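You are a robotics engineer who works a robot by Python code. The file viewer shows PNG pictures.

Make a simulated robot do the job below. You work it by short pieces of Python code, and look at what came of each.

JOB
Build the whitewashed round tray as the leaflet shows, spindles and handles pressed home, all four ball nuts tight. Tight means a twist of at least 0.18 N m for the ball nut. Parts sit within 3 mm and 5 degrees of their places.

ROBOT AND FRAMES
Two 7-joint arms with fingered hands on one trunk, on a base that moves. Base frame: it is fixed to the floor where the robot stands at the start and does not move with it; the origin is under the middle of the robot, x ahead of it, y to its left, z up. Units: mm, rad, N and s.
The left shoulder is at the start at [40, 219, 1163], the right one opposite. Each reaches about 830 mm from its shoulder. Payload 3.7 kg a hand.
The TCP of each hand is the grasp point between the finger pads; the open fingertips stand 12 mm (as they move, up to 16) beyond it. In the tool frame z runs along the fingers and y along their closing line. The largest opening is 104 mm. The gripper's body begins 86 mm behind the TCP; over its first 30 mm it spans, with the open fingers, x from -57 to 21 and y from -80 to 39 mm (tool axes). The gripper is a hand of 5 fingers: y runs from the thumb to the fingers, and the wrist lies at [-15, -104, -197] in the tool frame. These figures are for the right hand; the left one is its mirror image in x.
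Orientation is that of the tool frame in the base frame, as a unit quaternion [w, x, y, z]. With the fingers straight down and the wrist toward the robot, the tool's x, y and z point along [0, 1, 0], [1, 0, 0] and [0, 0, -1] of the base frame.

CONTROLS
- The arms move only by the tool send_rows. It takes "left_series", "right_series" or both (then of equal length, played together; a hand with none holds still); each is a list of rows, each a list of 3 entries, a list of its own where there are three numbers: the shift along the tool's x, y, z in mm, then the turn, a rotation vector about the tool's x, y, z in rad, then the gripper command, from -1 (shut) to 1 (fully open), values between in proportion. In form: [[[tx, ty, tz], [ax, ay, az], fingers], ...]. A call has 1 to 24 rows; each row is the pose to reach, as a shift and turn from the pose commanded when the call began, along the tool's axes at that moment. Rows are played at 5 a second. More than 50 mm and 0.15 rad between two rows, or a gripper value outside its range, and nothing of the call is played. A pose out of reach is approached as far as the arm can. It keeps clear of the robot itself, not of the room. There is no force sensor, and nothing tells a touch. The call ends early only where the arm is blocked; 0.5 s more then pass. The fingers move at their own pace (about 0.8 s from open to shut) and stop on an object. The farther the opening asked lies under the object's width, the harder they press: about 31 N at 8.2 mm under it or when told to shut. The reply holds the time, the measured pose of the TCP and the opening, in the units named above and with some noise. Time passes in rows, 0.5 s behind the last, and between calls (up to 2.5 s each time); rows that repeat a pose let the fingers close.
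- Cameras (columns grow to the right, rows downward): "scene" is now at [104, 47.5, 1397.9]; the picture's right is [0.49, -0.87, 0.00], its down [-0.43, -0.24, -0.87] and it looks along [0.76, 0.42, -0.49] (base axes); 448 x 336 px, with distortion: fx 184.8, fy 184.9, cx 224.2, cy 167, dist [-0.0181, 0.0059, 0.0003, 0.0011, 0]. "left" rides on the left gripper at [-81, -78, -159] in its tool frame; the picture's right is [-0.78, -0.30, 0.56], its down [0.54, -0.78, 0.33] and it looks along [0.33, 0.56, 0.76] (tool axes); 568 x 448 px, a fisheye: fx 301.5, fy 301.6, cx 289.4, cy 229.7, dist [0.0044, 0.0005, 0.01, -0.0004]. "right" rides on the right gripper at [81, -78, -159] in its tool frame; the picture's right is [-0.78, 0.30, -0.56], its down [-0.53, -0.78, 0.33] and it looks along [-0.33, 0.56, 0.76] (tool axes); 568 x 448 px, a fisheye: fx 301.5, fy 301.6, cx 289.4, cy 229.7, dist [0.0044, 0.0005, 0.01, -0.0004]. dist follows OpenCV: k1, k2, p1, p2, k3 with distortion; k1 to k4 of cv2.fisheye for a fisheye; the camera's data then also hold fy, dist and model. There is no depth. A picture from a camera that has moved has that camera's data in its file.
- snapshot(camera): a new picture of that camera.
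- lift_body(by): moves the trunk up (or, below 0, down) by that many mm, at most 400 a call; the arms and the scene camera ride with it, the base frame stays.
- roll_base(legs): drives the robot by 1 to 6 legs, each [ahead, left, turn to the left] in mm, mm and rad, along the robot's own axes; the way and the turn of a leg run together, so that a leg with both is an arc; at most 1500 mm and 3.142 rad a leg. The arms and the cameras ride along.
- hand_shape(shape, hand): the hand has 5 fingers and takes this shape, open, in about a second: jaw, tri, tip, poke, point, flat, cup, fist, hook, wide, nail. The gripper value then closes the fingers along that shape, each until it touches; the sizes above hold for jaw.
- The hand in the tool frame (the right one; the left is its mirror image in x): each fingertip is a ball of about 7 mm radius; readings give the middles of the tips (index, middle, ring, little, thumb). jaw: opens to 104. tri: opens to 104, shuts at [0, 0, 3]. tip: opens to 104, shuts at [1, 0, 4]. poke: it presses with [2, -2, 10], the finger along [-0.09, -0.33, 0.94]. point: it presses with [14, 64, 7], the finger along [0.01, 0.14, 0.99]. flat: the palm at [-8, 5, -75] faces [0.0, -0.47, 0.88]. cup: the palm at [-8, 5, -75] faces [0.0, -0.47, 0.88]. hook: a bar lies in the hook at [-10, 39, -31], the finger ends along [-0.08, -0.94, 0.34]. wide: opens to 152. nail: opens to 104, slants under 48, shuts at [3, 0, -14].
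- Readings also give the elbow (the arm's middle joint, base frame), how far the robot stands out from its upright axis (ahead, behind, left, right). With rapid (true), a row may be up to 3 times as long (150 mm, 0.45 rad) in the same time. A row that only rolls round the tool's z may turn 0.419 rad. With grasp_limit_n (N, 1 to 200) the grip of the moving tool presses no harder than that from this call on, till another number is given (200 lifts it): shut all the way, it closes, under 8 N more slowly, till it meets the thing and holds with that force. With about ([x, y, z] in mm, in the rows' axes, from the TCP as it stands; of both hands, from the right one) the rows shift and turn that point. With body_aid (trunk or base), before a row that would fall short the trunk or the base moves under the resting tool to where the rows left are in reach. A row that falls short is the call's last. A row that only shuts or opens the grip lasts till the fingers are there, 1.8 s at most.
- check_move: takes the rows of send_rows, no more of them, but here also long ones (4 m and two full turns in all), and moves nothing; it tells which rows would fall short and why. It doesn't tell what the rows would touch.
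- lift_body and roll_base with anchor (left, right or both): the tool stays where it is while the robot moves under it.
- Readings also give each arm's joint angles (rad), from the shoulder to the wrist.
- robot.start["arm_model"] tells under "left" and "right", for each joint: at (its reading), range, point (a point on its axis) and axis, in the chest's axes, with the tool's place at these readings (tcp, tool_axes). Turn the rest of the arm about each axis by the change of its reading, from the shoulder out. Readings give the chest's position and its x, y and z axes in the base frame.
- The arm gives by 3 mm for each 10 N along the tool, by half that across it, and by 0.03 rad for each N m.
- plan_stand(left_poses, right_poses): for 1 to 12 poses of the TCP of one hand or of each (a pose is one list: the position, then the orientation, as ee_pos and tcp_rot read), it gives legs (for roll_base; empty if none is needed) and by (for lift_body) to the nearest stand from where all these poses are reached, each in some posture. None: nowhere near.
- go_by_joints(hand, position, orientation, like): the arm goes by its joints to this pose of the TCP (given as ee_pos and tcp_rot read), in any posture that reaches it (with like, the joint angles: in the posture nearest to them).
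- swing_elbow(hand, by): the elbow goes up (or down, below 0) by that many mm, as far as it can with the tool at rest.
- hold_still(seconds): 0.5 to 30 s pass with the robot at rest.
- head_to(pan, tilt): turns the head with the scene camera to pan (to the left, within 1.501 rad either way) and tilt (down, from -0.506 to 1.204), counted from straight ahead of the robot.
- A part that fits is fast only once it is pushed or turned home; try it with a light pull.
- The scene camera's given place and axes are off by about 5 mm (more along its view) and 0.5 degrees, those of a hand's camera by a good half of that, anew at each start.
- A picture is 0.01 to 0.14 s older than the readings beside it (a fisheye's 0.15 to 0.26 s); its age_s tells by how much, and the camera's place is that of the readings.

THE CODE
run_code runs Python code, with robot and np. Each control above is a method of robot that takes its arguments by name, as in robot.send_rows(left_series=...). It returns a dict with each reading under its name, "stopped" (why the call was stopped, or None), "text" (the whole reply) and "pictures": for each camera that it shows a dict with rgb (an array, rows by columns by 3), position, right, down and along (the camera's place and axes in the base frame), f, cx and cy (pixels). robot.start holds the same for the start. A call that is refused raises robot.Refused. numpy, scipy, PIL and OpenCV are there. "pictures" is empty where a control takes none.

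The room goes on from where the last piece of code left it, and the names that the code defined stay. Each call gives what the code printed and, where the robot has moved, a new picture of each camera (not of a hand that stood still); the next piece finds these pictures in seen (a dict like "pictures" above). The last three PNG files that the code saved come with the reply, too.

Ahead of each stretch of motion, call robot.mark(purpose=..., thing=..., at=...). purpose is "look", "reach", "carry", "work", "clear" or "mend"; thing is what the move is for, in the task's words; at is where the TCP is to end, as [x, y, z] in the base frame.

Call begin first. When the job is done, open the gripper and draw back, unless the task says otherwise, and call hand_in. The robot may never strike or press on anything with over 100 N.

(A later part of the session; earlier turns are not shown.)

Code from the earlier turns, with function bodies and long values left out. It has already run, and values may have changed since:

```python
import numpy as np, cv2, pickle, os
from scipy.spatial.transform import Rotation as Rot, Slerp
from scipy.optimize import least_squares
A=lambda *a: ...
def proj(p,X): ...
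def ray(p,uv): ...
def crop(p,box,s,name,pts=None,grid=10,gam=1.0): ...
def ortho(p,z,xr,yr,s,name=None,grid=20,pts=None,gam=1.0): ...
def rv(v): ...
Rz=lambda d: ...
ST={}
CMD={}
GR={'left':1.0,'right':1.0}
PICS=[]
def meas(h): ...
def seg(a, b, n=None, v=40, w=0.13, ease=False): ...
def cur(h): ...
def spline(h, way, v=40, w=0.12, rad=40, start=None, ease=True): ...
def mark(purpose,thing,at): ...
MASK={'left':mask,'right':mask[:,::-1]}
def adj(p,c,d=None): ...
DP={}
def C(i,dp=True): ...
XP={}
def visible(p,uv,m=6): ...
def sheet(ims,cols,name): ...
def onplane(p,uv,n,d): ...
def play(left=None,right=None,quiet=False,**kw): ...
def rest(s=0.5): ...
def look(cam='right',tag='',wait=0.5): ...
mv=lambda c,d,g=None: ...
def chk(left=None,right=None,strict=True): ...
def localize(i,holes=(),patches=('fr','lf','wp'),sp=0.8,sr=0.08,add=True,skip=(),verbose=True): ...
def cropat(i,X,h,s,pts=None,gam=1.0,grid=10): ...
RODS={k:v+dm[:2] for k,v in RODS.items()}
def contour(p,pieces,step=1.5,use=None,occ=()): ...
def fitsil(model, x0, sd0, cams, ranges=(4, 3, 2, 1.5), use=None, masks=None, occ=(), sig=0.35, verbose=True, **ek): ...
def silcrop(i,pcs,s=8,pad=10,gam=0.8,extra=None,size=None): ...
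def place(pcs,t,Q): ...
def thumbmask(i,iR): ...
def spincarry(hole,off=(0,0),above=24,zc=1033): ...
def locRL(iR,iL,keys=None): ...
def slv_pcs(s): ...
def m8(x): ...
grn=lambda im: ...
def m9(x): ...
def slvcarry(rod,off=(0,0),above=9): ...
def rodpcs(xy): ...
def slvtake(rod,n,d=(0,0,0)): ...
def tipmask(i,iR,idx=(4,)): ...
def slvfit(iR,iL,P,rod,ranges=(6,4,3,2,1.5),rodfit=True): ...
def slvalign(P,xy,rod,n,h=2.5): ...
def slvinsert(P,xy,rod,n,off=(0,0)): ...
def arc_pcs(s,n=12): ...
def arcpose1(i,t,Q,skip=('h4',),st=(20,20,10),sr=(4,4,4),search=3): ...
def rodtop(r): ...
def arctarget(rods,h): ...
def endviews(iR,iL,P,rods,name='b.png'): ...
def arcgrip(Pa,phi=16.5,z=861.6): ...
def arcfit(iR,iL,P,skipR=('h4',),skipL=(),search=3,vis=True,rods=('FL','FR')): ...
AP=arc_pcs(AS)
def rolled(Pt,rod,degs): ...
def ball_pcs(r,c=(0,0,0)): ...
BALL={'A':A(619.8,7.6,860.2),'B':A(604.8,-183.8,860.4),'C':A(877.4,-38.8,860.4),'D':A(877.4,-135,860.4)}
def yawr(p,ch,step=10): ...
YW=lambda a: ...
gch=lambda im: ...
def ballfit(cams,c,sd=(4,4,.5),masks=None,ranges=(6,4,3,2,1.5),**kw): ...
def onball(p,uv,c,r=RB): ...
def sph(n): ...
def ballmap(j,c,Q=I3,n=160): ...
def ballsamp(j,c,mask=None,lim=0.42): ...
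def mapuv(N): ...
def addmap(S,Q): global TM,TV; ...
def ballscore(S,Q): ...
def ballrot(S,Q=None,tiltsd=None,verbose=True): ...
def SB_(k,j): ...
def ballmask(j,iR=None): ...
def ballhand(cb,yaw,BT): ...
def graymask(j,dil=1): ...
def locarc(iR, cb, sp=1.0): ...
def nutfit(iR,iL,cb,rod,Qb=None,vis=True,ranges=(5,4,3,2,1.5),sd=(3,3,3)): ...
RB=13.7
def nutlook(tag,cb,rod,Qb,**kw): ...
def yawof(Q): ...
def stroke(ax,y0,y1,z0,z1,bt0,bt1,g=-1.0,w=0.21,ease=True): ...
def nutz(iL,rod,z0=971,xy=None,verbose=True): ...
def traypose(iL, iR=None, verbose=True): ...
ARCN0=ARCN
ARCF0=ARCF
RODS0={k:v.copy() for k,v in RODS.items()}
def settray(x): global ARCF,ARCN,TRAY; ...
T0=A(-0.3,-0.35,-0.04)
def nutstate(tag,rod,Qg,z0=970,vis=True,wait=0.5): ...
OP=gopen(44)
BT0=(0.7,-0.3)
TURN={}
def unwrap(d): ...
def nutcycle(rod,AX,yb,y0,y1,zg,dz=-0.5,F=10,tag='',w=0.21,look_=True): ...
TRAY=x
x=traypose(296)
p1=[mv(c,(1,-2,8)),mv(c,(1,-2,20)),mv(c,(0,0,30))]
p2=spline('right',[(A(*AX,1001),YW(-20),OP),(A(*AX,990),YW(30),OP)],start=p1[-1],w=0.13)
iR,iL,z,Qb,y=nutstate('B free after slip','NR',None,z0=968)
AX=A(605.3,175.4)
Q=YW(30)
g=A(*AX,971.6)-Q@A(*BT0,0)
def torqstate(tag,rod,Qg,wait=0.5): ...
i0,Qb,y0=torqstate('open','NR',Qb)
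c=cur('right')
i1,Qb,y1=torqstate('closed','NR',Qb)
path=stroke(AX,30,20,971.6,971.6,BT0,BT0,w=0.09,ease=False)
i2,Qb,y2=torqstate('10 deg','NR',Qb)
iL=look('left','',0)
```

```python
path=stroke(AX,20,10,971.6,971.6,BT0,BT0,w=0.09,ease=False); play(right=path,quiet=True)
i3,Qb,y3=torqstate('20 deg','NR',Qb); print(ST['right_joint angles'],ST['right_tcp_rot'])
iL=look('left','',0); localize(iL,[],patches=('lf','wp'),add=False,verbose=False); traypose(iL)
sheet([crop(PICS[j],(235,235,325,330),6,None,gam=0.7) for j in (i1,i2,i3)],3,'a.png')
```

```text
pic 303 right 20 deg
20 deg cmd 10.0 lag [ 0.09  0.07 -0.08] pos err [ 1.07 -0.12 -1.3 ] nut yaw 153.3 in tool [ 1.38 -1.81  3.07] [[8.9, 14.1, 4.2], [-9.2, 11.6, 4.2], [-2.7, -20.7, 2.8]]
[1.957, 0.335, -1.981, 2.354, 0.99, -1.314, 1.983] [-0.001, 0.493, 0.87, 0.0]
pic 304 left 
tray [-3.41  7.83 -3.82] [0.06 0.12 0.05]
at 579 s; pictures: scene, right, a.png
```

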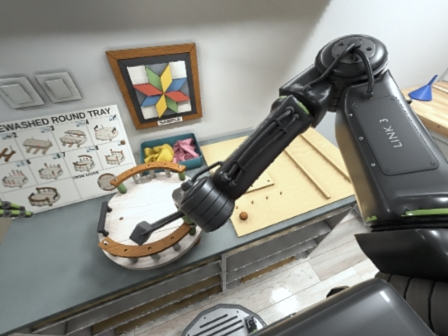

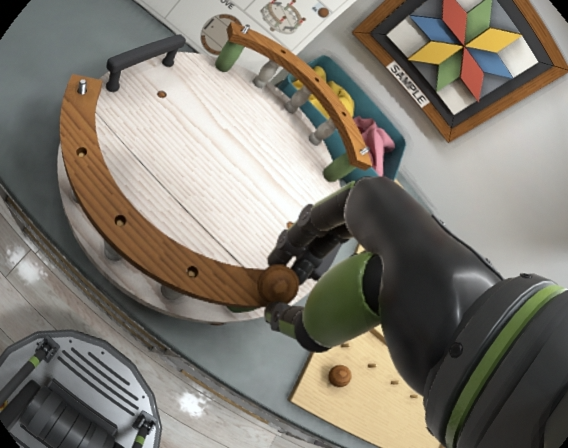

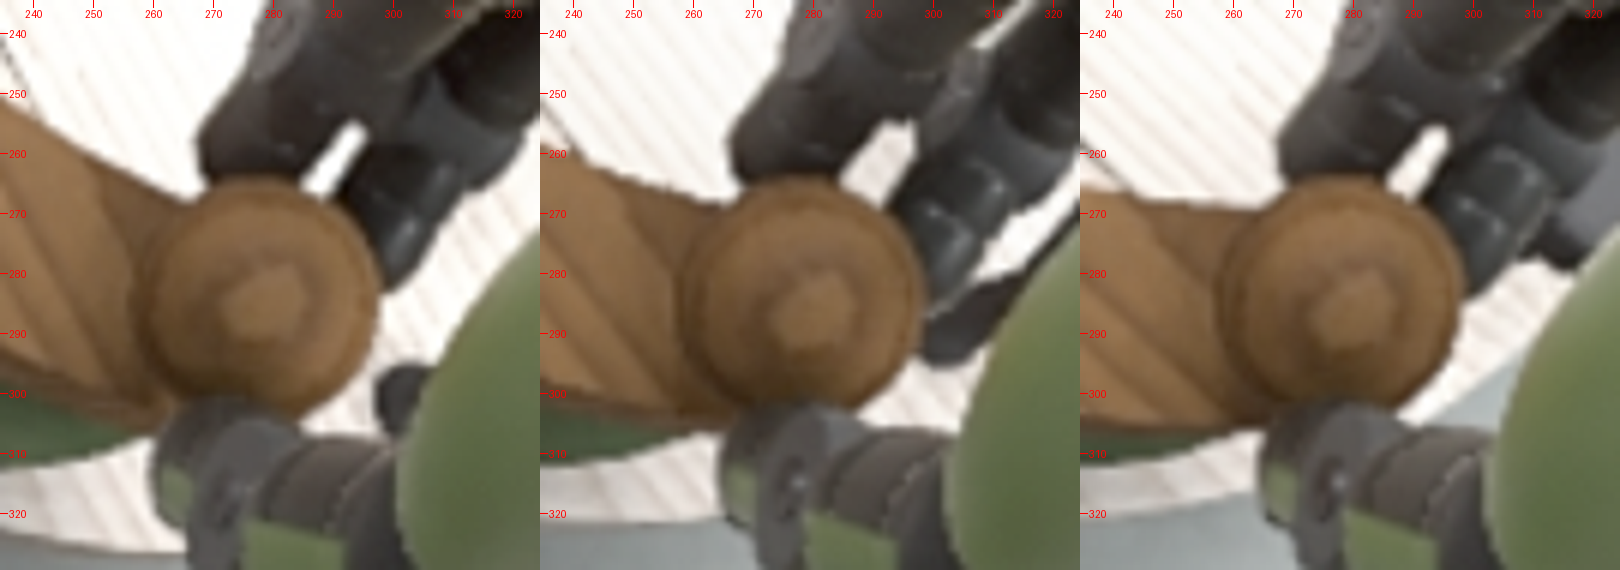

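```python
import inspect
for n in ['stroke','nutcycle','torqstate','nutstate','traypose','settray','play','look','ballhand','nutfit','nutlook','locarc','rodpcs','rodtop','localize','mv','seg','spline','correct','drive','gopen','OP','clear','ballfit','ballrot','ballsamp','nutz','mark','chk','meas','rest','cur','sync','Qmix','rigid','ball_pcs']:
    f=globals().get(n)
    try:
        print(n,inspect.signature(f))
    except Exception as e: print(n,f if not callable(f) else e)
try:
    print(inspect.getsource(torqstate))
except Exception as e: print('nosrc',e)
print(TURN,AX,BT0,TRAY,RODS,BALL)
print(cur('right'),GR)
```

```text
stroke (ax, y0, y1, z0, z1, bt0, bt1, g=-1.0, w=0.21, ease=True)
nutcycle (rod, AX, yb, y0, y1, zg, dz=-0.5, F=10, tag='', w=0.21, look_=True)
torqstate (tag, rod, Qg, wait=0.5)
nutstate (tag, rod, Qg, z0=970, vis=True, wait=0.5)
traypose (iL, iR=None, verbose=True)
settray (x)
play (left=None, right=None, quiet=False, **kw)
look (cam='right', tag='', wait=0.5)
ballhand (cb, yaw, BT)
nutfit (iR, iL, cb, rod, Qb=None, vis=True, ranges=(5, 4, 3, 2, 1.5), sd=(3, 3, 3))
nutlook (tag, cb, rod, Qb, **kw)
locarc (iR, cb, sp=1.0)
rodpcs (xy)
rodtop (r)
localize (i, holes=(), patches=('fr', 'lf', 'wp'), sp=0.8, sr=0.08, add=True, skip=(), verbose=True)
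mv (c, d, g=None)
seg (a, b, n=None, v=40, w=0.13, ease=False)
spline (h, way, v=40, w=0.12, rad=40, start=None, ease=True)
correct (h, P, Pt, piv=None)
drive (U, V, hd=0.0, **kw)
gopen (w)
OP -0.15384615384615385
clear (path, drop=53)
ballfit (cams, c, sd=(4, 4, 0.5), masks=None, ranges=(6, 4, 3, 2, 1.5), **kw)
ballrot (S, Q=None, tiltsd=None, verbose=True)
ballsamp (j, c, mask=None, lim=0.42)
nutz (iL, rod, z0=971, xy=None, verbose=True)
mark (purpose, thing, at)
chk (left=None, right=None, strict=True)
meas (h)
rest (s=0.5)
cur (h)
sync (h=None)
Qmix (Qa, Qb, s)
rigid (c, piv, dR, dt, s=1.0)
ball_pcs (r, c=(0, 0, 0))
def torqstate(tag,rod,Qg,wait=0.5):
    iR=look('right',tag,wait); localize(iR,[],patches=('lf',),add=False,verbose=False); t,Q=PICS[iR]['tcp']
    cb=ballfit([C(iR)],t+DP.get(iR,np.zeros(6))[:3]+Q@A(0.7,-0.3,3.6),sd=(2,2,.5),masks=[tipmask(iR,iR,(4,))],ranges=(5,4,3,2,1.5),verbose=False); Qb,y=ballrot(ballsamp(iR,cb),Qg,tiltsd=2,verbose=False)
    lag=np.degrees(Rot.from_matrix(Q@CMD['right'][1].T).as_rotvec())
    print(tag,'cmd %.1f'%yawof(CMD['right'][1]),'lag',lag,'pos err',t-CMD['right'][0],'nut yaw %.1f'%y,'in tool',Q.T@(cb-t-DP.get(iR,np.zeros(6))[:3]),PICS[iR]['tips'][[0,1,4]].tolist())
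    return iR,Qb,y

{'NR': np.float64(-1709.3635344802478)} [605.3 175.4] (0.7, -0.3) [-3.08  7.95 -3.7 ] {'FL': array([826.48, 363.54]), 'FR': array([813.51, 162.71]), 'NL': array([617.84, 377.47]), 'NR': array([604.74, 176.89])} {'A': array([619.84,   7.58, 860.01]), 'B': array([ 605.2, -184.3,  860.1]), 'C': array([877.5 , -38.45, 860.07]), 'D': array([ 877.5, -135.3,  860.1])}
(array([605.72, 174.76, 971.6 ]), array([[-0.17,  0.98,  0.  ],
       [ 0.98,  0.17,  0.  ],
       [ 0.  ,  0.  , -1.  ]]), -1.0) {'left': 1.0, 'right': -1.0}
at 579 s; pictures: none, as the robot has not moved
```

```python
from PIL import Image
Image.fromarray(np.hstack([PICS[303]['rgb'],PICS[304]['rgb']])).resize((1704,672),Image.LANCZOS).save('a.png')
print({k:v for k,v in ST.items() if k not in('text','pictures')})
```

```text
{'stopped': None, 'clock': 579.4, 'left_ee_pos': [419.7, 754.1, 1018.5], 'left_tcp_rot': [0.134, 0.757, 0.639, -0.024], 'left_opening': 100.3, 'left_shape': 'jaw', 'left_fingertips': [[-6.6, 57.8, 3.1], [11.1, 58.7, 3.6], [27.8, 59.8, 0.2], [42.7, 56.4, -19.5], [0.2, -59.2, 2.3]], 'left_joint angles': [-0.73, 1.428, 0.826, 1.941, 1.932, -0.955, -0.307], 'left_elbow': [7.1, 780.9, 1156.0], 'right_ee_pos': [503.9, 380.5, 970.3], 'right_tcp_rot': [-0.001, 0.493, 0.87, 0.0], 'right_opening': 15.3, 'right_shape': 'tri', 'right_fingertips': [[8.9, 14.1, 4.2], [-9.2, 11.6, 4.2], [-24.8, -4.4, -66.0], [-36.9, -6.4, -70.6], [-2.7, -20.7, 2.8]], 'right_joint angles': [1.957, 0.335, -1.981, 2.354, 0.99, -1.314, 1.983], 'right_elbow': [581.6, 97.3, 1292.0], 'trunk travel left (down, up)': [-423.0, 48.0], 'robot x, y, heading': [166.9, 270.4, 0.364], 'stands out': [488.0, 327.0, 598.0, 379.0], 'chest position': [168.3, 271.9, 1185.7], 'chest axes': [[0.9353, 0.3539, -0.0018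], [-0.3539, 0.9353, -0.0011], [0.0012, 0.0017, 1.0]], 'head pan, tilt': [-0.351, 0.799], 'arm_model': {'left': {'at': [-0.16912, 1.9518, 0.59236, 2.12686, 1.66103, -1.21841, 0.79063], 'range': [[-1.15192, 2.96706], [-0.40143, 2.56563], [-2.56563, 2.56563], [0.03491, 2.51327], [-2.86234, 2.86234], [-2.00713, 2.00713], [-3.00197, 3.00197]], 'point': [[38.3, 149.0, 0.9], [38.3, 217.5, 1.0], [44.2, 305.8, 36.0], [76.1, 507.6, 125.1], [155.6, 458.7, 146.7], [302.0, 326.0, 171.0], [335.2, 326.1, 127.2]], 'axis': [[0.0, -1.0, -0.0014], [0.986, 0.0002, -0.1668], [-0.062, -0.9278, -0.3679], [0.4221, 0.3097, -0.852], [-0.7355, 0.6665, -0.1221], [-0.5659, -0.7033, -0.4302], [-0.6035, -0.0021, 0.7973]], 'slides': [False, False, False, False, False, False, False], 'tcp': [406.9, 311.5, -26.0], 'tool_axes': [[-0.0012, 1.0, 0.0017], [1.0, 0.0012, 0.0022], [0.0022, 0.0017, -1.0]]}, 'right': {'at': [1.93784, 0.36914, -1.26589, 1.88181, -1.764, 1.83678, -1.69419], 'range': [[-1.15192, 2.96706], [-0.40143, 2.56563], [-2.56563, 2.56563], [0.03491, 2.51327], [-2.86234, 2.86234], [-2.00713, 2.00713], [-3.00197, 3.00197]], 'point': [[38.3, -152.3, 0.4], [38.3, -220.8, 0.3], [121.1, -255.2, 32.2], [318.5, -317.6, 114.8], [330.4, -229.4, 150.2], [317.8, -38.9, 206.6], [351.0, -38.8, 162.8]], 'axis': [[0.0, -1.0, -0.0014], [0.3602, 0.0013, -0.9329], [0.87, -0.3613, 0.3354], [-0.4447, -0.2813, 0.8504], [-0.0636, 0.9569, 0.2832], [-0.7914, 0.1245, -0.5985], [0.6033, 0.0015, -0.7975]], 'slides': [False, False, False, False, False, False, False], 'tcp': [422.6, -23.5, 9.6], 'tool_axes': [[0.0002, 1.0, 0.0021], [1.0, -0.0002, 0.0019], [0.0019, 0.0021, -1.0]]}}, 'taken': '', "left joints allow a turn about the tool's z of": [1.745, -3.491], "right joints allow a turn about the tool's z of": [1.396, -1.047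], 'right hand out of reach, approached as far as the arm can': 'row 8 (row 8: joint 7 at its end (1 is at the shoulder); short by 15.0 mm and 0.017 rad)', 'left hand out of reach, approached as far as the arm can': 'row 5 (row 5: joint 1, 2 at its end (1 is at the shoulder); short by 4.0 mm and 0.0 rad)'}
at 579 s; pictures: a.png
```

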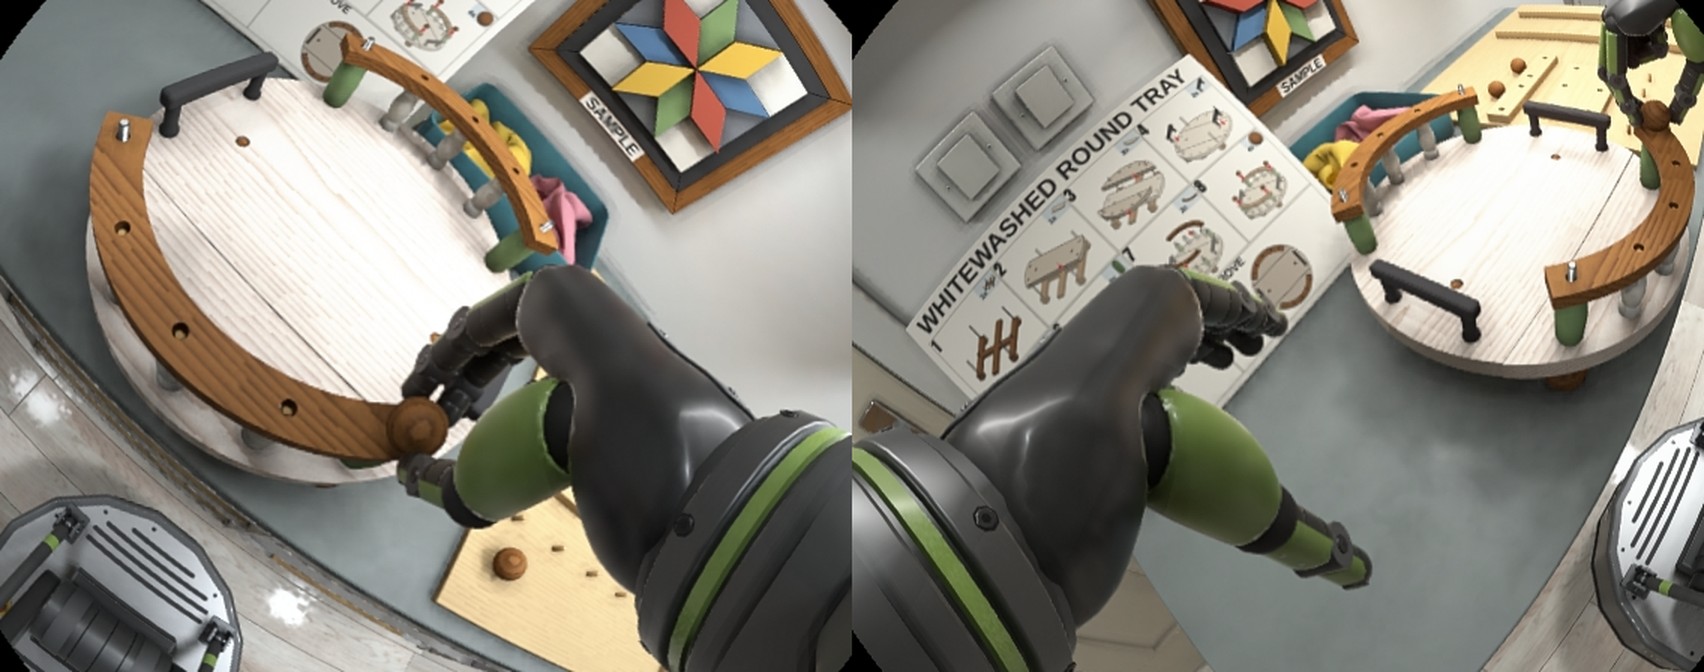

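```python
def lagavg(n=6):
    L=[];J=[];T=[]
    for k in range(n):
        r=robot.snapshot(camera='scene')
        q=r['right_tcp_rot']; Qw=Rot.from_quat([q[1],q[2],q[3],q[0]]).as_matrix()
        Q=Rz(-21)@Qw; L.append(np.degrees(Rot.from_matrix(Q@CMD['right'][1].T).as_rotvec())); J.append(r['right_joint angles']); T.append(np.array(r['right_fingertips'])[[0,1,4]])
    L=np.array(L); print('lag',L.mean(0),'sd',L.std(0),'J',np.round(np.mean(J,0),4).tolist(),'tips',np.round(np.mean(T,0),1).tolist()); return L.mean(0)
lagavg()
print(meas('right')[1], yawof(meas('right')[1]))
mark('work','ball nut',A(*AX,971.6))
play(right=stroke(AX,10,-2,971.6,971.6,BT0,BT0,w=0.09,ease=False))
iR,Qb,y=torqstate('B t3','NR',Qb); lagavg()
iL=look('left','',0); localize(iL,[],patches=('lf','wp'),add=False,verbose=False); traypose(iL)
sheet([cropat(iR,A(*AX,968),(50,40),7),cropat(iL,A(*AX,968),(50,40),7)],2,'a.png')
```

```text
Traceback (most recent call last):
  File "code197", line 8, in <module>
    lagavg()
    ~~~~~~^^
  File "code197", line 5, in lagavg
    q=r['right_tcp_rot']; Qw=Rot.from_quat([q[1],q[2],q[3],q[0]]).as_matrix()
      ~^^^^^^^^^^^^^^^^^
KeyError: 'right_tcp_rot'
at 579 s; pictures: none, as the robot has not moved
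```

```python
r=robot.snapshot(camera='right'); print([k for k in r]); print(r['text'][:900]); print([k for k in r['pictures']['right']])
```

```text
['stopped', 'text', 'taken', 'pictures']
taken
['position', 'right', 'down', 'along', 'f', 'cx', 'cy', 'fy', 'dist', 'model', 'age_s', 'rgb']
at 579 s; pictures: none, as the robot has not moved
```

```python
def lagavg(n=3):
    L=[];J=[];T=[]
    for k in range(n):
        if k: rest(0.5)
        Q=meas('right')[1]; L.append(np.degrees(Rot.from_matrix(Q@CMD['right'][1].T).as_rotvec())); J.append(ST['right_joint angles']); T.append(np.array(ST['right_fingertips'])[[0,1,4]])
    L=np.array(L); print('lag',L.mean(0),'sd',L.std(0),'J',np.round(np.mean(J,0),4).tolist(),'tips',np.round(np.mean(T,0),1).tolist()); return L.mean(0)
lagavg(1)
mark('work','ball nut',A(*AX,971.6))
play(right=stroke(AX,10,-2,971.6,971.6,BT0,BT0,w=0.09,ease=False))
iR,Qb,y=torqstate('B t3','NR',Qb); lagavg()
iL=look('left','',0); localize(iL,[],patches=('lf','wp'),add=False,verbose=False); traypose(iL)
sheet([cropat(iR,A(*AX,968),(50,40),7),cropat(iL,A(*AX,968),(50,40),7)],2,'a.png')
```

```text
lag [ 0.09  0.07 -0.08] sd [0. 0. 0.] J [1.957, 0.335, -1.981, 2.354, 0.99, -1.314, 1.983] tips [[8.9, 14.1, 4.2], [-9.2, 11.6, 4.2], [-2.7, -20.7, 2.8]]
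right t=580.3 at [605.41 174.96 971.6 ] err [-0.16  0.27  0.  ] rot [-0.32  0.06  0.38] open 15.1 q [ 1.94  0.25 -1.95  2.32  1.08 -1.46  2.16]
pic 305 right B t3
no features
B t3 cmd -2.0 lag [-0.51 -0.06  0.38] pos err [-0.7  -1.13  0.  ] nut yaw 141.1 in tool [ 1.53 -0.97  2.96] [[7.3, 14.7, 3.9], [-8.6, 11.7, 2.9], [-2.0, -21.6, 2.4]]
lag [-0.44 -0.02  0.29] sd [0.05 0.03 0.07] J [1.9423, 0.2523, -1.946, 2.316, 1.0817, -1.4623, 2.162] tips [[7.4, 14.2, 3.6], [-8.7, 9.3, 3.1], [-0.5, -21.1, 2.7]]
pic 306 left 
tray [-4.43  9.46 -4.65] [0.06 0.12 0.05]
at 582 s; pictures: scene, right, a.png
```

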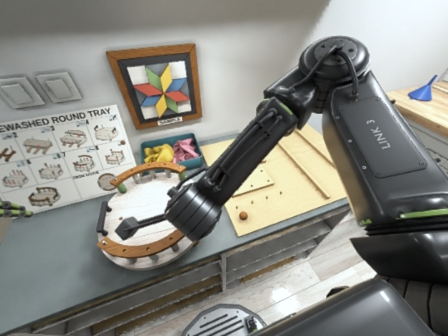

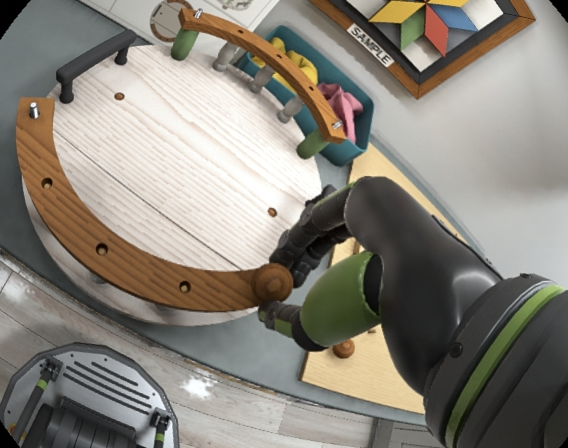

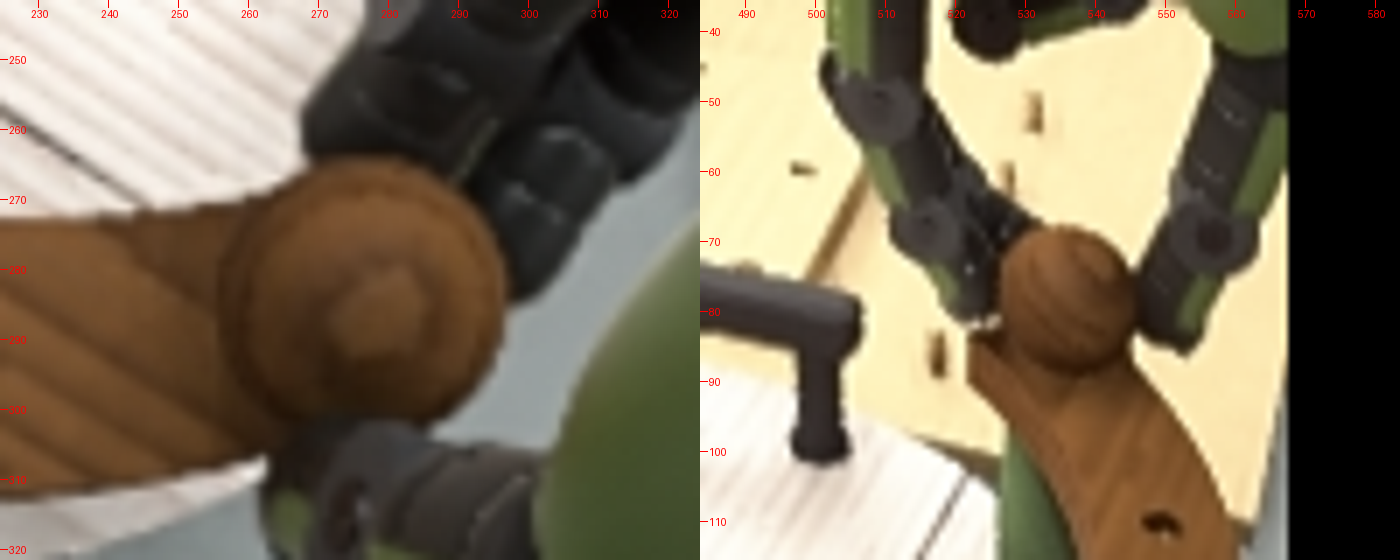

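```python
def flow(i,j,pts,h=9):
    a=cv2.cvtColor(PICS[i]['rgb'],cv2.COLOR_RGB2GRAY); b=cv2.cvtColor(PICS[j]['rgb'],cv2.COLOR_RGB2GRAY)
    p=np.array(pts,np.float32).reshape(-1,1,2); q,st,er=cv2.calcOpticalFlowPyrLK(a,b,p,None,winSize=(2*h+1,2*h+1),maxLevel=2,criteria=(3,50,0.001))
    return q.reshape(-1,2)-p.reshape(-1,2)
def traymove(i,j,verbose=True):
    X={k:A(*RODS[k],957) for k in RODS}; out={}
    ref=flow(i,j,[proj(C(i),XP[k]) for k in XP if k.startswith('lf') and visible(C(i),proj(C(i),XP[k]),12)]); ref=np.median(ref,0)
    for k,x in X.items():
        u=proj(C(i),x)
        if not visible(C(i),u,10): continue
        d=flow(i,j,[u],7)[0]-ref; out[k]=(onplane(C(i),u+d,A(0,0,1.),957)-x)[:2]
    if verbose: print('ref',ref,{k:np.round(v,1).tolist() for k,v in out.items()})
    return out
traymove(304,306); traymove(302,304)
sheet([crop(PICS[j],(310,40,568,280),3.2,None) for j in (304,306)],2,'a.png')
print([(p['id'],p['cam'],p['tag']) for p in PICS[292:]])
```

```text
ref [ 0.18 -0.03] {'FL': [0.6, 0.3], 'FR': [-2.6, 0.6], 'NL': [0.9, 3.3], 'NR': [211.1, -218.0]}
ref [-0.16  0.04] {'FL': [0.0, -0.4], 'FR': [0.1, -1.2], 'NL': [-0.2, -0.0], 'NR': [1.0, -0.0]}
Traceback (most recent call last):
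  File "code200", line 15, in <module>
    sheet([crop(PICS[j],(310,40,568,280),3.2,None) for j in (304,306)],2,'a.png')
           ~~~~^^^^^^^^^^^^^^^^^^^^^^^^^^^^^^^^^^^
TypeError: 'float' object cannot be interpreted as an integer
at 582 s; pictures: none, as the robot has not moved
```

```python
sheet([crop(PICS[j],(310,40,568,280),3,None) for j in (304,306)],2,'a.png')
print([(p['id'],p['cam'],p['tag']) for p in PICS[288:]])
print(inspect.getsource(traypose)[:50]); print(T0)
for j in (303,305):
    print(j,PICS[j]['tcp'][0],DP.get(j))
```

```text
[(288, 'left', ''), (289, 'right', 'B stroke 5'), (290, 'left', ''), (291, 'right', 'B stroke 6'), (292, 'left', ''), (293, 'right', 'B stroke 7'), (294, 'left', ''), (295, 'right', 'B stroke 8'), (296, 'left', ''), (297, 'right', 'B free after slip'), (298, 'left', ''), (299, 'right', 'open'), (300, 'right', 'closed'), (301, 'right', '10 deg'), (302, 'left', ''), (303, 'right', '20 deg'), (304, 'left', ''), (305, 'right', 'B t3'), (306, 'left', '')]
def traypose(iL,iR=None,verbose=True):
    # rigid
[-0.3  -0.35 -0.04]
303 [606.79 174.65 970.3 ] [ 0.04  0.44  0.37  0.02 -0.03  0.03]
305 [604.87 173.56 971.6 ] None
at 582 s; pictures: a.png
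```

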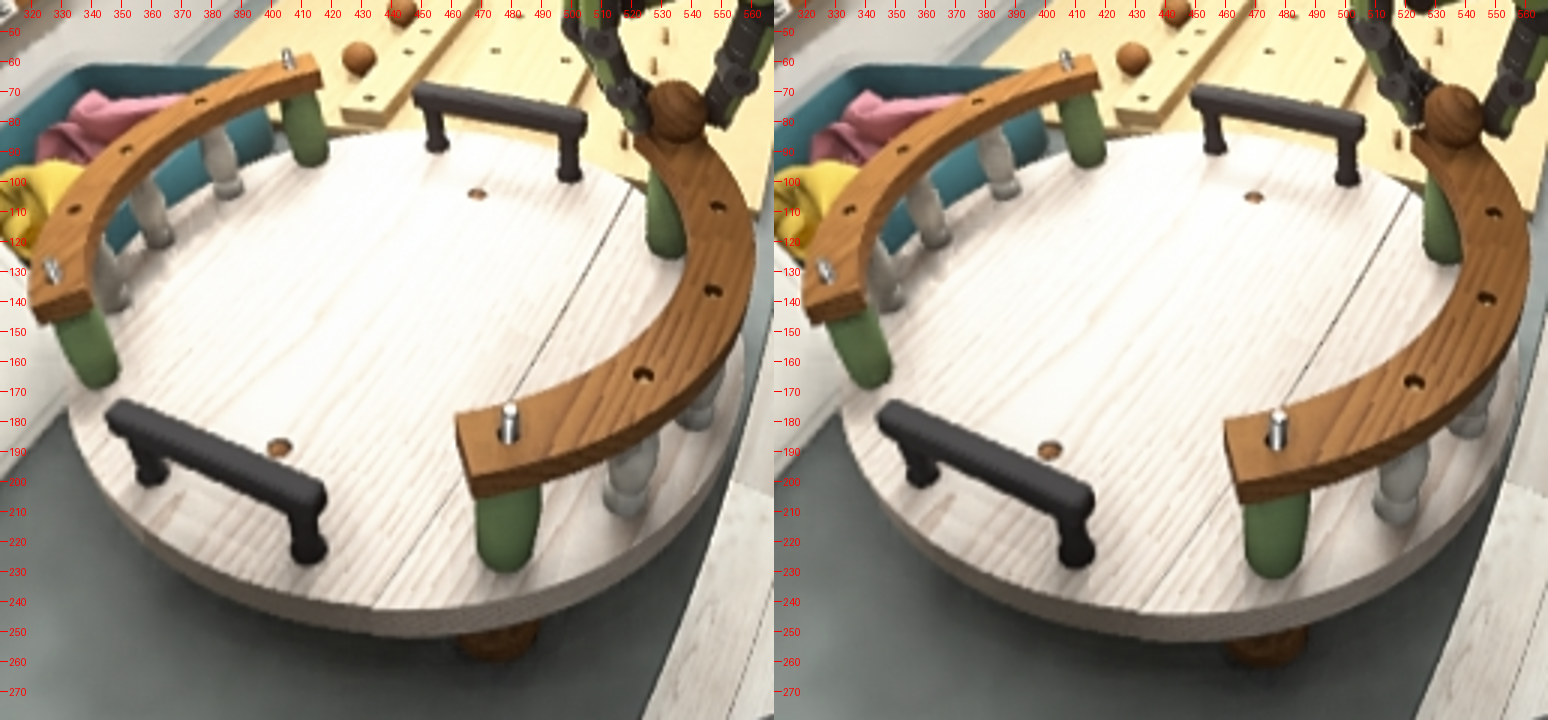

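```python
ims=[]
for j in (300,301,303,305):
    t,Q=PICS[j]['tcp']; d=DP.get(j,np.zeros(6))[:3]
    cb=ballfit([C(j)],t+d+Q@A(0.7,-0.3,3.6),sd=(3,3,.3),masks=[tipmask(j,j,(4,))],ranges=(5,4,3,2,1.5),verbose=False)
    x=fitsil(lambda x:[(v-A(718.6,262,956))@Rz(x[2]).T+A(718.6,262,956)+A(x[0],x[1],0) for v in place(AP,*ARCN0)+place(AP,*ARCF0)],TRAY,[3,3,1.5],[C(j)],ranges=(5,4,3,2,1.5),masks=[graymask(j,2)|MASK['right']],occ=ball_pcs(RB+1,cb),minG=5,verbose=False)[0]
    nr=(Rz(x[2])@(A(*RODS0['NR'],956)-A(718.6,262,956))+A(718.6,262,956)+A(x[0],x[1],0))[:2]
    print(j,'tcp',t,'dp',d,'ball',cb,'tool',Q.T@(cb-t-d),'tray',x,'NR',nr)
    ims.append(silcrop(j,ball_pcs(RB,cb),size=420,pad=30,gam=0.7))
sheet(ims,4,'a.png')
```

```text
300 tcp [606.8  174.96 971.5 ] dp [ 0.38  0.14 -0.  ] ball [605.09 176.41 968.11] tool [ 2.19 -1.17  3.38] tray [-2.46  8.84 -3.66] NR [605.42 177.72]
301 tcp [606.36 174.92 972.2 ] dp [ 0.28 -0.4   0.13] ball [604.89 176.05 968.86] tool [ 2.04 -1.11  3.46] tray [-2.38  8.3  -3.6 ] NR [605.61 177.06]
303 tcp [606.79 174.65 970.3 ] dp [0.04 0.44 0.37] ball [604.95 176.03 967.31] tool [ 1.24 -1.69  3.36] tray [-2.74  8.23 -3.59] NR [605.25 176.97]
305 tcp [604.87 173.56 971.6 ] dp [0. 0. 0.] ball [604.15 174.87 968.26] tool [ 1.32 -0.76  3.33] tray [-2.62  6.   -4.33] NR [604.18 176.18]
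at 582 s; pictures: a.png
```

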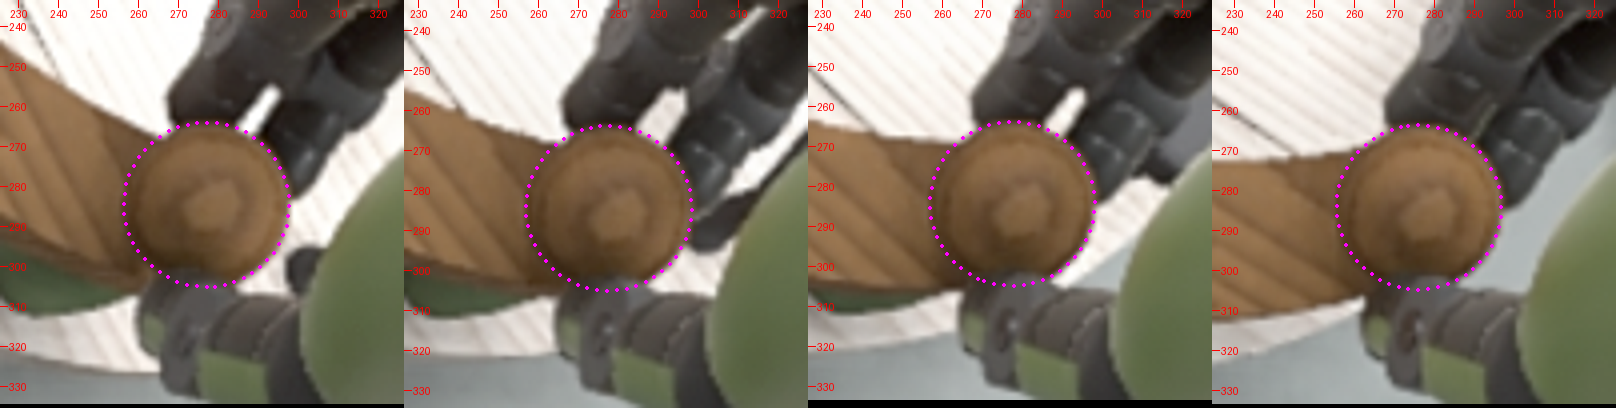

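```python
def tstep(rod,AXx,dy,z,tag,w=0.09,F=None):
    global Qb,iLprev
    y0=yawof(CMD['right'][1]); mark('work','ball nut',A(*AXx,z))
    kw={} if F is None else dict(grasp_limit_n=F)
    play(right=stroke(AXx,y0,y0+dy,z,z,BT0,BT0,w=w,ease=False),quiet=True,**kw)
    iR,Qb,y=torqstate(tag,rod,Rz(dy*0.6)@Qb); lagavg(1)
    iL=look('left','',0); localize(iL,[],patches=('lf','wp'),add=False,verbose=False); traypose(iL)
    return iR,iL,y
iR,iL,y=tstep('NR',AX,-16,971.6,'B t4')
sheet([cropat(iR,A(*AX,968),(50,40),7),cropat(iL,A(*AX,968),(50,40),7)],2,'a.png')
```

```text
pic 307 right B t4
no features
B t4 cmd -18.0 lag [-0.31  0.11  0.08] pos err [-0.57 -0.73  1.1 ] nut yaw 109.8 in tool [-0.78  1.78  3.39] [[7.7, 12.7, 4.6], [-9.2, -1.6, -1.9], [0.4, -19.3, 1.8]]
lag [-0.31  0.11  0.08] sd [0. 0. 0.] J [1.925, 0.162, -1.913, 2.236, 1.223, -1.6, 2.391] tips [[7.7, 12.7, 4.6], [-9.2, -1.6, -1.9], [0.4, -19.3, 1.8]]
pic 308 left 
tray [-0.97 14.98 -1.99] [0.07 0.14 0.11]
at 583 s; pictures: scene, right, a.png
```

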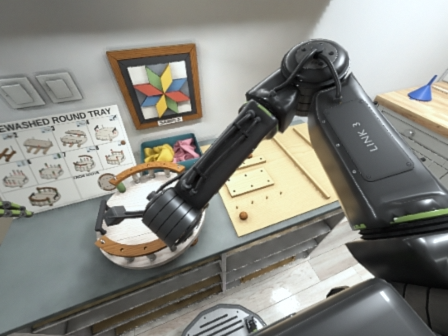

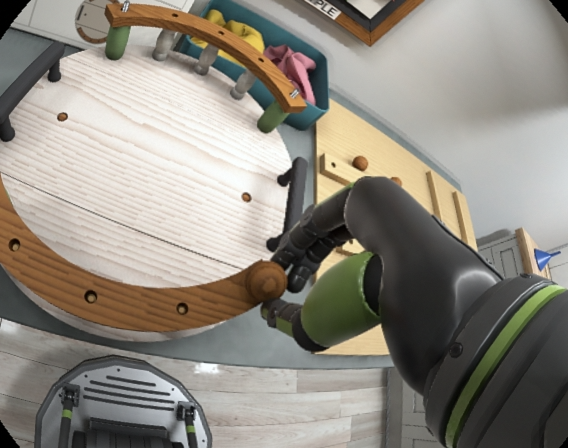

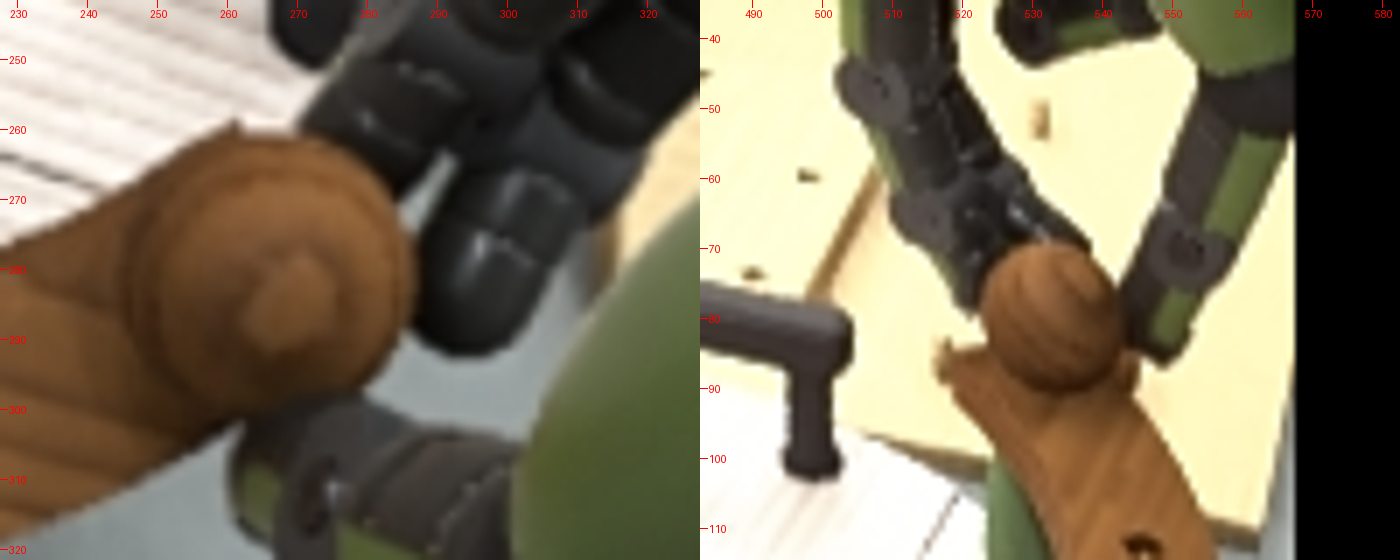

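```python
ims=[]
for j,jl,g in ((303,304,(1.2,-1.7,3.4)),(305,306,(1.3,-0.8,3.4)),(307,308,(8.5,-0.5,3.4))):
    t,Q=PICS[j]['tcp']; d=DP.get(j,np.zeros(6))[:3]
    cb=ballfit([C(j)],t+d+Q@A(g),sd=(3,3,.3),masks=[tipmask(j,j,(4,))],ranges=(4,3,2,1.5),verbose=False)
    Qq,y=ballrot(ballsamp(j,cb),None,tiltsd=2)
    print(j,'tool',Q.T@(cb-t-d),'yaw',y)
    tp=[ball_pcs(7,t+d+Q@PICS[j]['tips'][k])[0] for k in (0,1,4)]
    ex=lambda jj:np.concatenate([contour(C(jj),[v],step=2)[:,4:6] for v in tp])
    ims+= [silcrop(j,ball_pcs(RB,cb),size=500,pad=30,gam=0.55,extra=ex(j)),silcrop(jl,ball_pcs(RB,cb),size=500,pad=20,gam=0.55,extra=ex(jl))]
sheet(ims[0::2]+ims[1::2],3,'a.png')
```

```text
ball yaw 153.2 tilt [ 0.67 -0.26] score 0.75 n 2910
303 tool [ 1.33 -1.76  3.16] yaw 153.24254621516852
ball yaw 141.3 tilt [ 0.01 -0.71] score 0.77 n 2880
305 tool [ 1.42 -0.87  3.14] yaw 141.30181732595577
ball yaw 141.7 tilt [-1.66 -4.19] score 0.83 n 2941
307 tool [11.   -3.44  3.43] yaw 141.71549597248546
at 583 s; pictures: a.png
```

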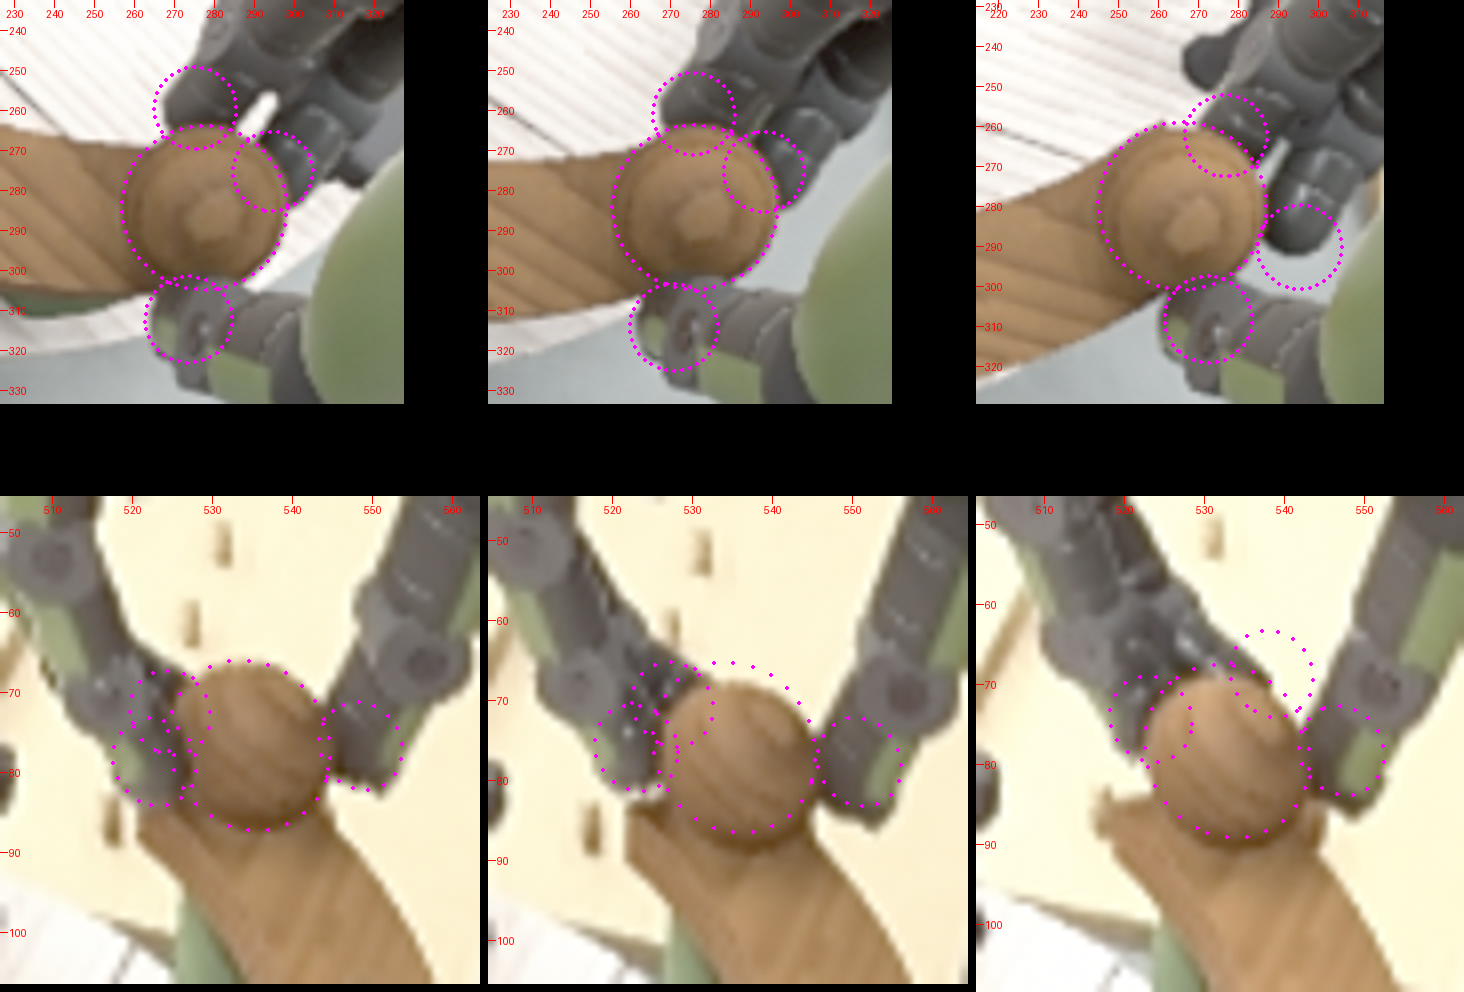

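```python
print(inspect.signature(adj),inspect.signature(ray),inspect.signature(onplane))
ZB=846.
def depthpts(p,uv):
    d=ray(p,uv); o=p['position']; X=[]
    for v in d:
        x=None
        if v[2]<-0.02:
            b=o+v*(ZB-o[2])/v[2]
            if 548<b[0]<1070: x=b
            elif b[0]<=548: x=o+v*(0-o[2])/v[2]
        if x is None: x=o+v*((1070-o[0])/v[0] if v[0]>0.2 else 1500)
        X.append(x)
    return np.array(X)
def relcam(i,j,cam='right',show=False):
    p=C(i); a=cv2.cvtColor(PICS[i]['rgb'],cv2.COLOR_RGB2GRAY); b=cv2.cvtColor(PICS[j]['rgb'],cv2.COLOR_RGB2GRAY)
    m=(cv2.dilate(MASK[cam].astype(np.uint8),np.ones((15,15),np.uint8))==0).astype(np.uint8)
    cen=A(718.6+TRAY[0],262+TRAY[1]); th=np.linspace(0,2*np.pi,60)
    pts=np.array([proj(p,A(cen[0]+175*np.cos(t),cen[1]+175*np.sin(t),z)) for t in th for z in (846,990)]); pts=pts[np.isfinite(pts).all(1)]
    cv2.fillConvexPoly(m,cv2.convexHull(np.clip(pts,-300,900).astype(np.int32)),0); yy,xx=np.mgrid[:448,:568]; m[np.hypot(xx-289,yy-230)>310]=0; m[:8]=0; m[-8:]=0; m[:,:8]=0; m[:,-8:]=0
    u=cv2.goodFeaturesToTrack(a,300,0.02,7,mask=m); v,st,er=cv2.calcOpticalFlowPyrLK(a,b,u,None,winSize=(15,15),maxLevel=2,criteria=(3,60,0.0005))
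    u=u.reshape(-1,2).astype(float); v=v.reshape(-1,2).astype(float); k=st.ravel()==1; u,v=u[k],v[k]; X=depthpts(p,u); t=PICS[i]['tcp'][0]
    def f(x):
        R=rv(np.radians(x[3:])); return np.r_[((proj(p,(X-t-x[:3])@R+t)-v)/0.1).ravel(),x[:3]/1.5]
    s=least_squares(f,np.zeros(6),loss='cauchy'); e=np.linalg.norm(f(s.x)[:-3].reshape(-1,2),axis=1)*.1; sd=np.sqrt(np.diag(np.linalg.inv(s.jac.T@s.jac)))
    print('rel',i,j,'n',len(u),'med %.2f'%np.median(e),'shift',s.x[:3],'rot deg',np.round(s.x[3:],3).tolist(),'sd',np.round(sd[3:],3).tolist(),'-> twist %.2f Nm'%(-np.radians(s.x[5])/0.03))
    return s.x
i0=look('right','loaded',0); relcam(307,i0)
c=cur('right'); mark('work','ball nut',c[0]); play(right=[(c[0],c[1],OP)],quiet=True)
i1=look('right','released',0.5); relcam(i0,i1); lagavg(1)
iL=look('left','',0); localize(iL,[],patches=('lf','wp'),add=False,verbose=False); x=traypose(iL)
```

```text
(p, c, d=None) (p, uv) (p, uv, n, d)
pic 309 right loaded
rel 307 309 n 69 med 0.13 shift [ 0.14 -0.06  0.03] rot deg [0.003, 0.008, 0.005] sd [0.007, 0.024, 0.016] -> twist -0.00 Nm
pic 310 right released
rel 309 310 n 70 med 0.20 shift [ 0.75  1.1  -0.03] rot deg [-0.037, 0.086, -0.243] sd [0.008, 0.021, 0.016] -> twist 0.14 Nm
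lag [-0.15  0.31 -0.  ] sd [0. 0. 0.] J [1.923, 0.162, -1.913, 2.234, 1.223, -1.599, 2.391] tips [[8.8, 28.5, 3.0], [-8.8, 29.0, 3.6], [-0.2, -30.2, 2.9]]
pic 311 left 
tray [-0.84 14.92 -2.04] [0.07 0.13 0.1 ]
at 585 s; pictures: scene, right
```

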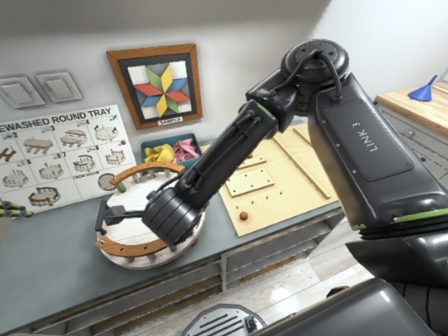

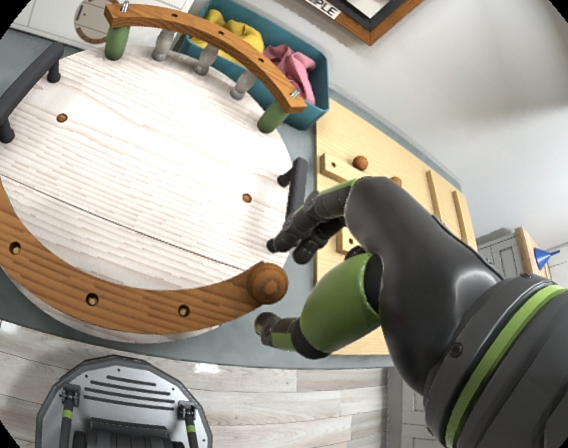

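```python
settray(x-T0); print(RODS)
t,Q=PICS[310]['tcp']; cb=ballfit([C(310)],t+Q@A(10,-3,3.5),sd=(3,3,.2),verbose=False); print(cb,Q.T@(cb-t))
AX=0.5*(RODS['NR']+A(-0.2,-1.0))+0.5*cb[:2]; print(AX)
c=cur('right'); b=(c[1].T@(A(*AX,0)-c[0]*A(1,1,0)))[:2]
mark('reach','ball nut',A(*AX,971.3)); play(right=stroke(AX,-18,40,971.6,971.3,b,BT0,g=OP,w=0.3))
iR=look('right','B regrip'); localize(iR,[],patches=('lf','wp'),add=False); t,Q=PICS[iR]['tcp']; d=DP[iR][:3]
cb=ballfit([C(iR)],A(*AX,968),sd=(3,3,.2),verbose=False); Qb,y=ballrot(ballsamp(iR,cb),None,tiltsd=2); print(cb,'tool',Q.T@(cb-t-d),'tcp',t+d,CMD['right'][0])
silcrop(iR,ball_pcs(RB,cb),size=600,pad=40,gam=0.7).save('a.png')
```

```text
{'FL': array([826.2 , 374.11]), 'FR': array([819.19, 172.98]), 'NL': array([617.25, 381.85]), 'NR': array([610.09, 180.98])}
[603.91 186.49 968.65] [10.61 -4.87  3.52]
[606.9  183.23]
Traceback (most recent call last):
  File "code206", line 5, in <module>
    mark('reach','ball nut',A(*AX,971.3)); play(right=stroke(AX,-18,40,971.6,971.3,b,BT0,g=OP,w=0.3))
                                           ~~~~^^^^^^^^^^^^^^^^^^^^^^^^^^^^^^^^^^^^^^^^^^^^^^^^^^^^^^
  File "code21", line 4, in play
    r=_play(left=left,right=right,quiet=quiet,**kw)
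Refused: row 2 steps farther than a row can; nothing moved
at 585 s; pictures: scene
```

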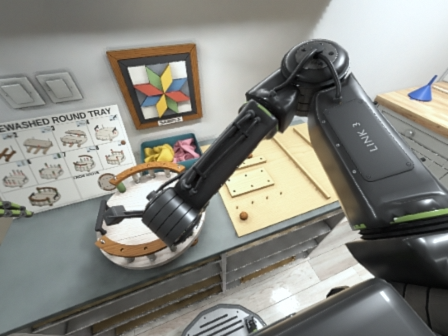

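```python
CEN=A(718.6,262,956); BASEP=place(AP,*ARCN0)+place(AP,*ARCF0)
traym=lambda x:[(v-CEN)@Rz(x[2]).T+CEN+A(x[0],x[1],0) for v in BASEP]
def rodat(x,k): return (Rz(x[2])@(A(*RODS0[k],956)-CEN)+CEN+A(x[0],x[1],0))[:2]
res=[]
for g in ([-4.4,9.5,-4.6],[-6,14,-6],[-8,16,-7],[-4,16,-5]):
    TRAY=A(g); x=traypose(311); TRAY=x; x=traypose(311); print(g,'->',x,rodat(x-T0,'NR')); res.append(x)
xr=fitsil(traym,[-5,14,-6],[3,3,1.5],[C(310)],ranges=(6,5,4,3,2,1.5),masks=[graymask(310,2)|MASK['right']],occ=ball_pcs(RB+1,cb),minG=5,verbose=False)[0]; print('right',xr,rodat(xr,'NR'))
sheet([silcrop(311,traym(res[1]),size=800,pad=10),silcrop(310,traym(xr),size=800,pad=10)],2,'a.png')
```

```text
tray [-0.87 14.95 -5.5 ] [0.06 0.12 0.05]
tray [-0.87 14.96 -5.5 ] [0.06 0.12 0.05]
[-4.4, 9.5, -4.6] -> [-0.87 14.96 -5.5 ] [604.44 187.72]
tray [-0.87 14.96 -5.51] [0.06 0.12 0.05]
tray [-0.87 14.97 -5.5 ] [0.06 0.12 0.05]
[-6, 14, -6] -> [-0.87 14.97 -5.5 ] [604.44 187.72]
tray [-5.93 18.35 -6.5 ] [0.13 0.23 0.09]
tray [-0.87 15.   -5.5 ] [0.06 0.12 0.05]
[-8, 16, -7] -> [-0.87 15.   -5.5 ] [604.44 187.75]
tray [-0.87 14.97 -5.5 ] [0.06 0.12 0.05]
tray [-0.87 14.97 -5.5 ] [0.06 0.12 0.05]
[-4, 16, -5] -> [-0.87 14.97 -5.5 ] [604.44 187.72]
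right [-1.   15.08 -5.05] [604.65 186.67]
at 585 s; pictures: a.png
```

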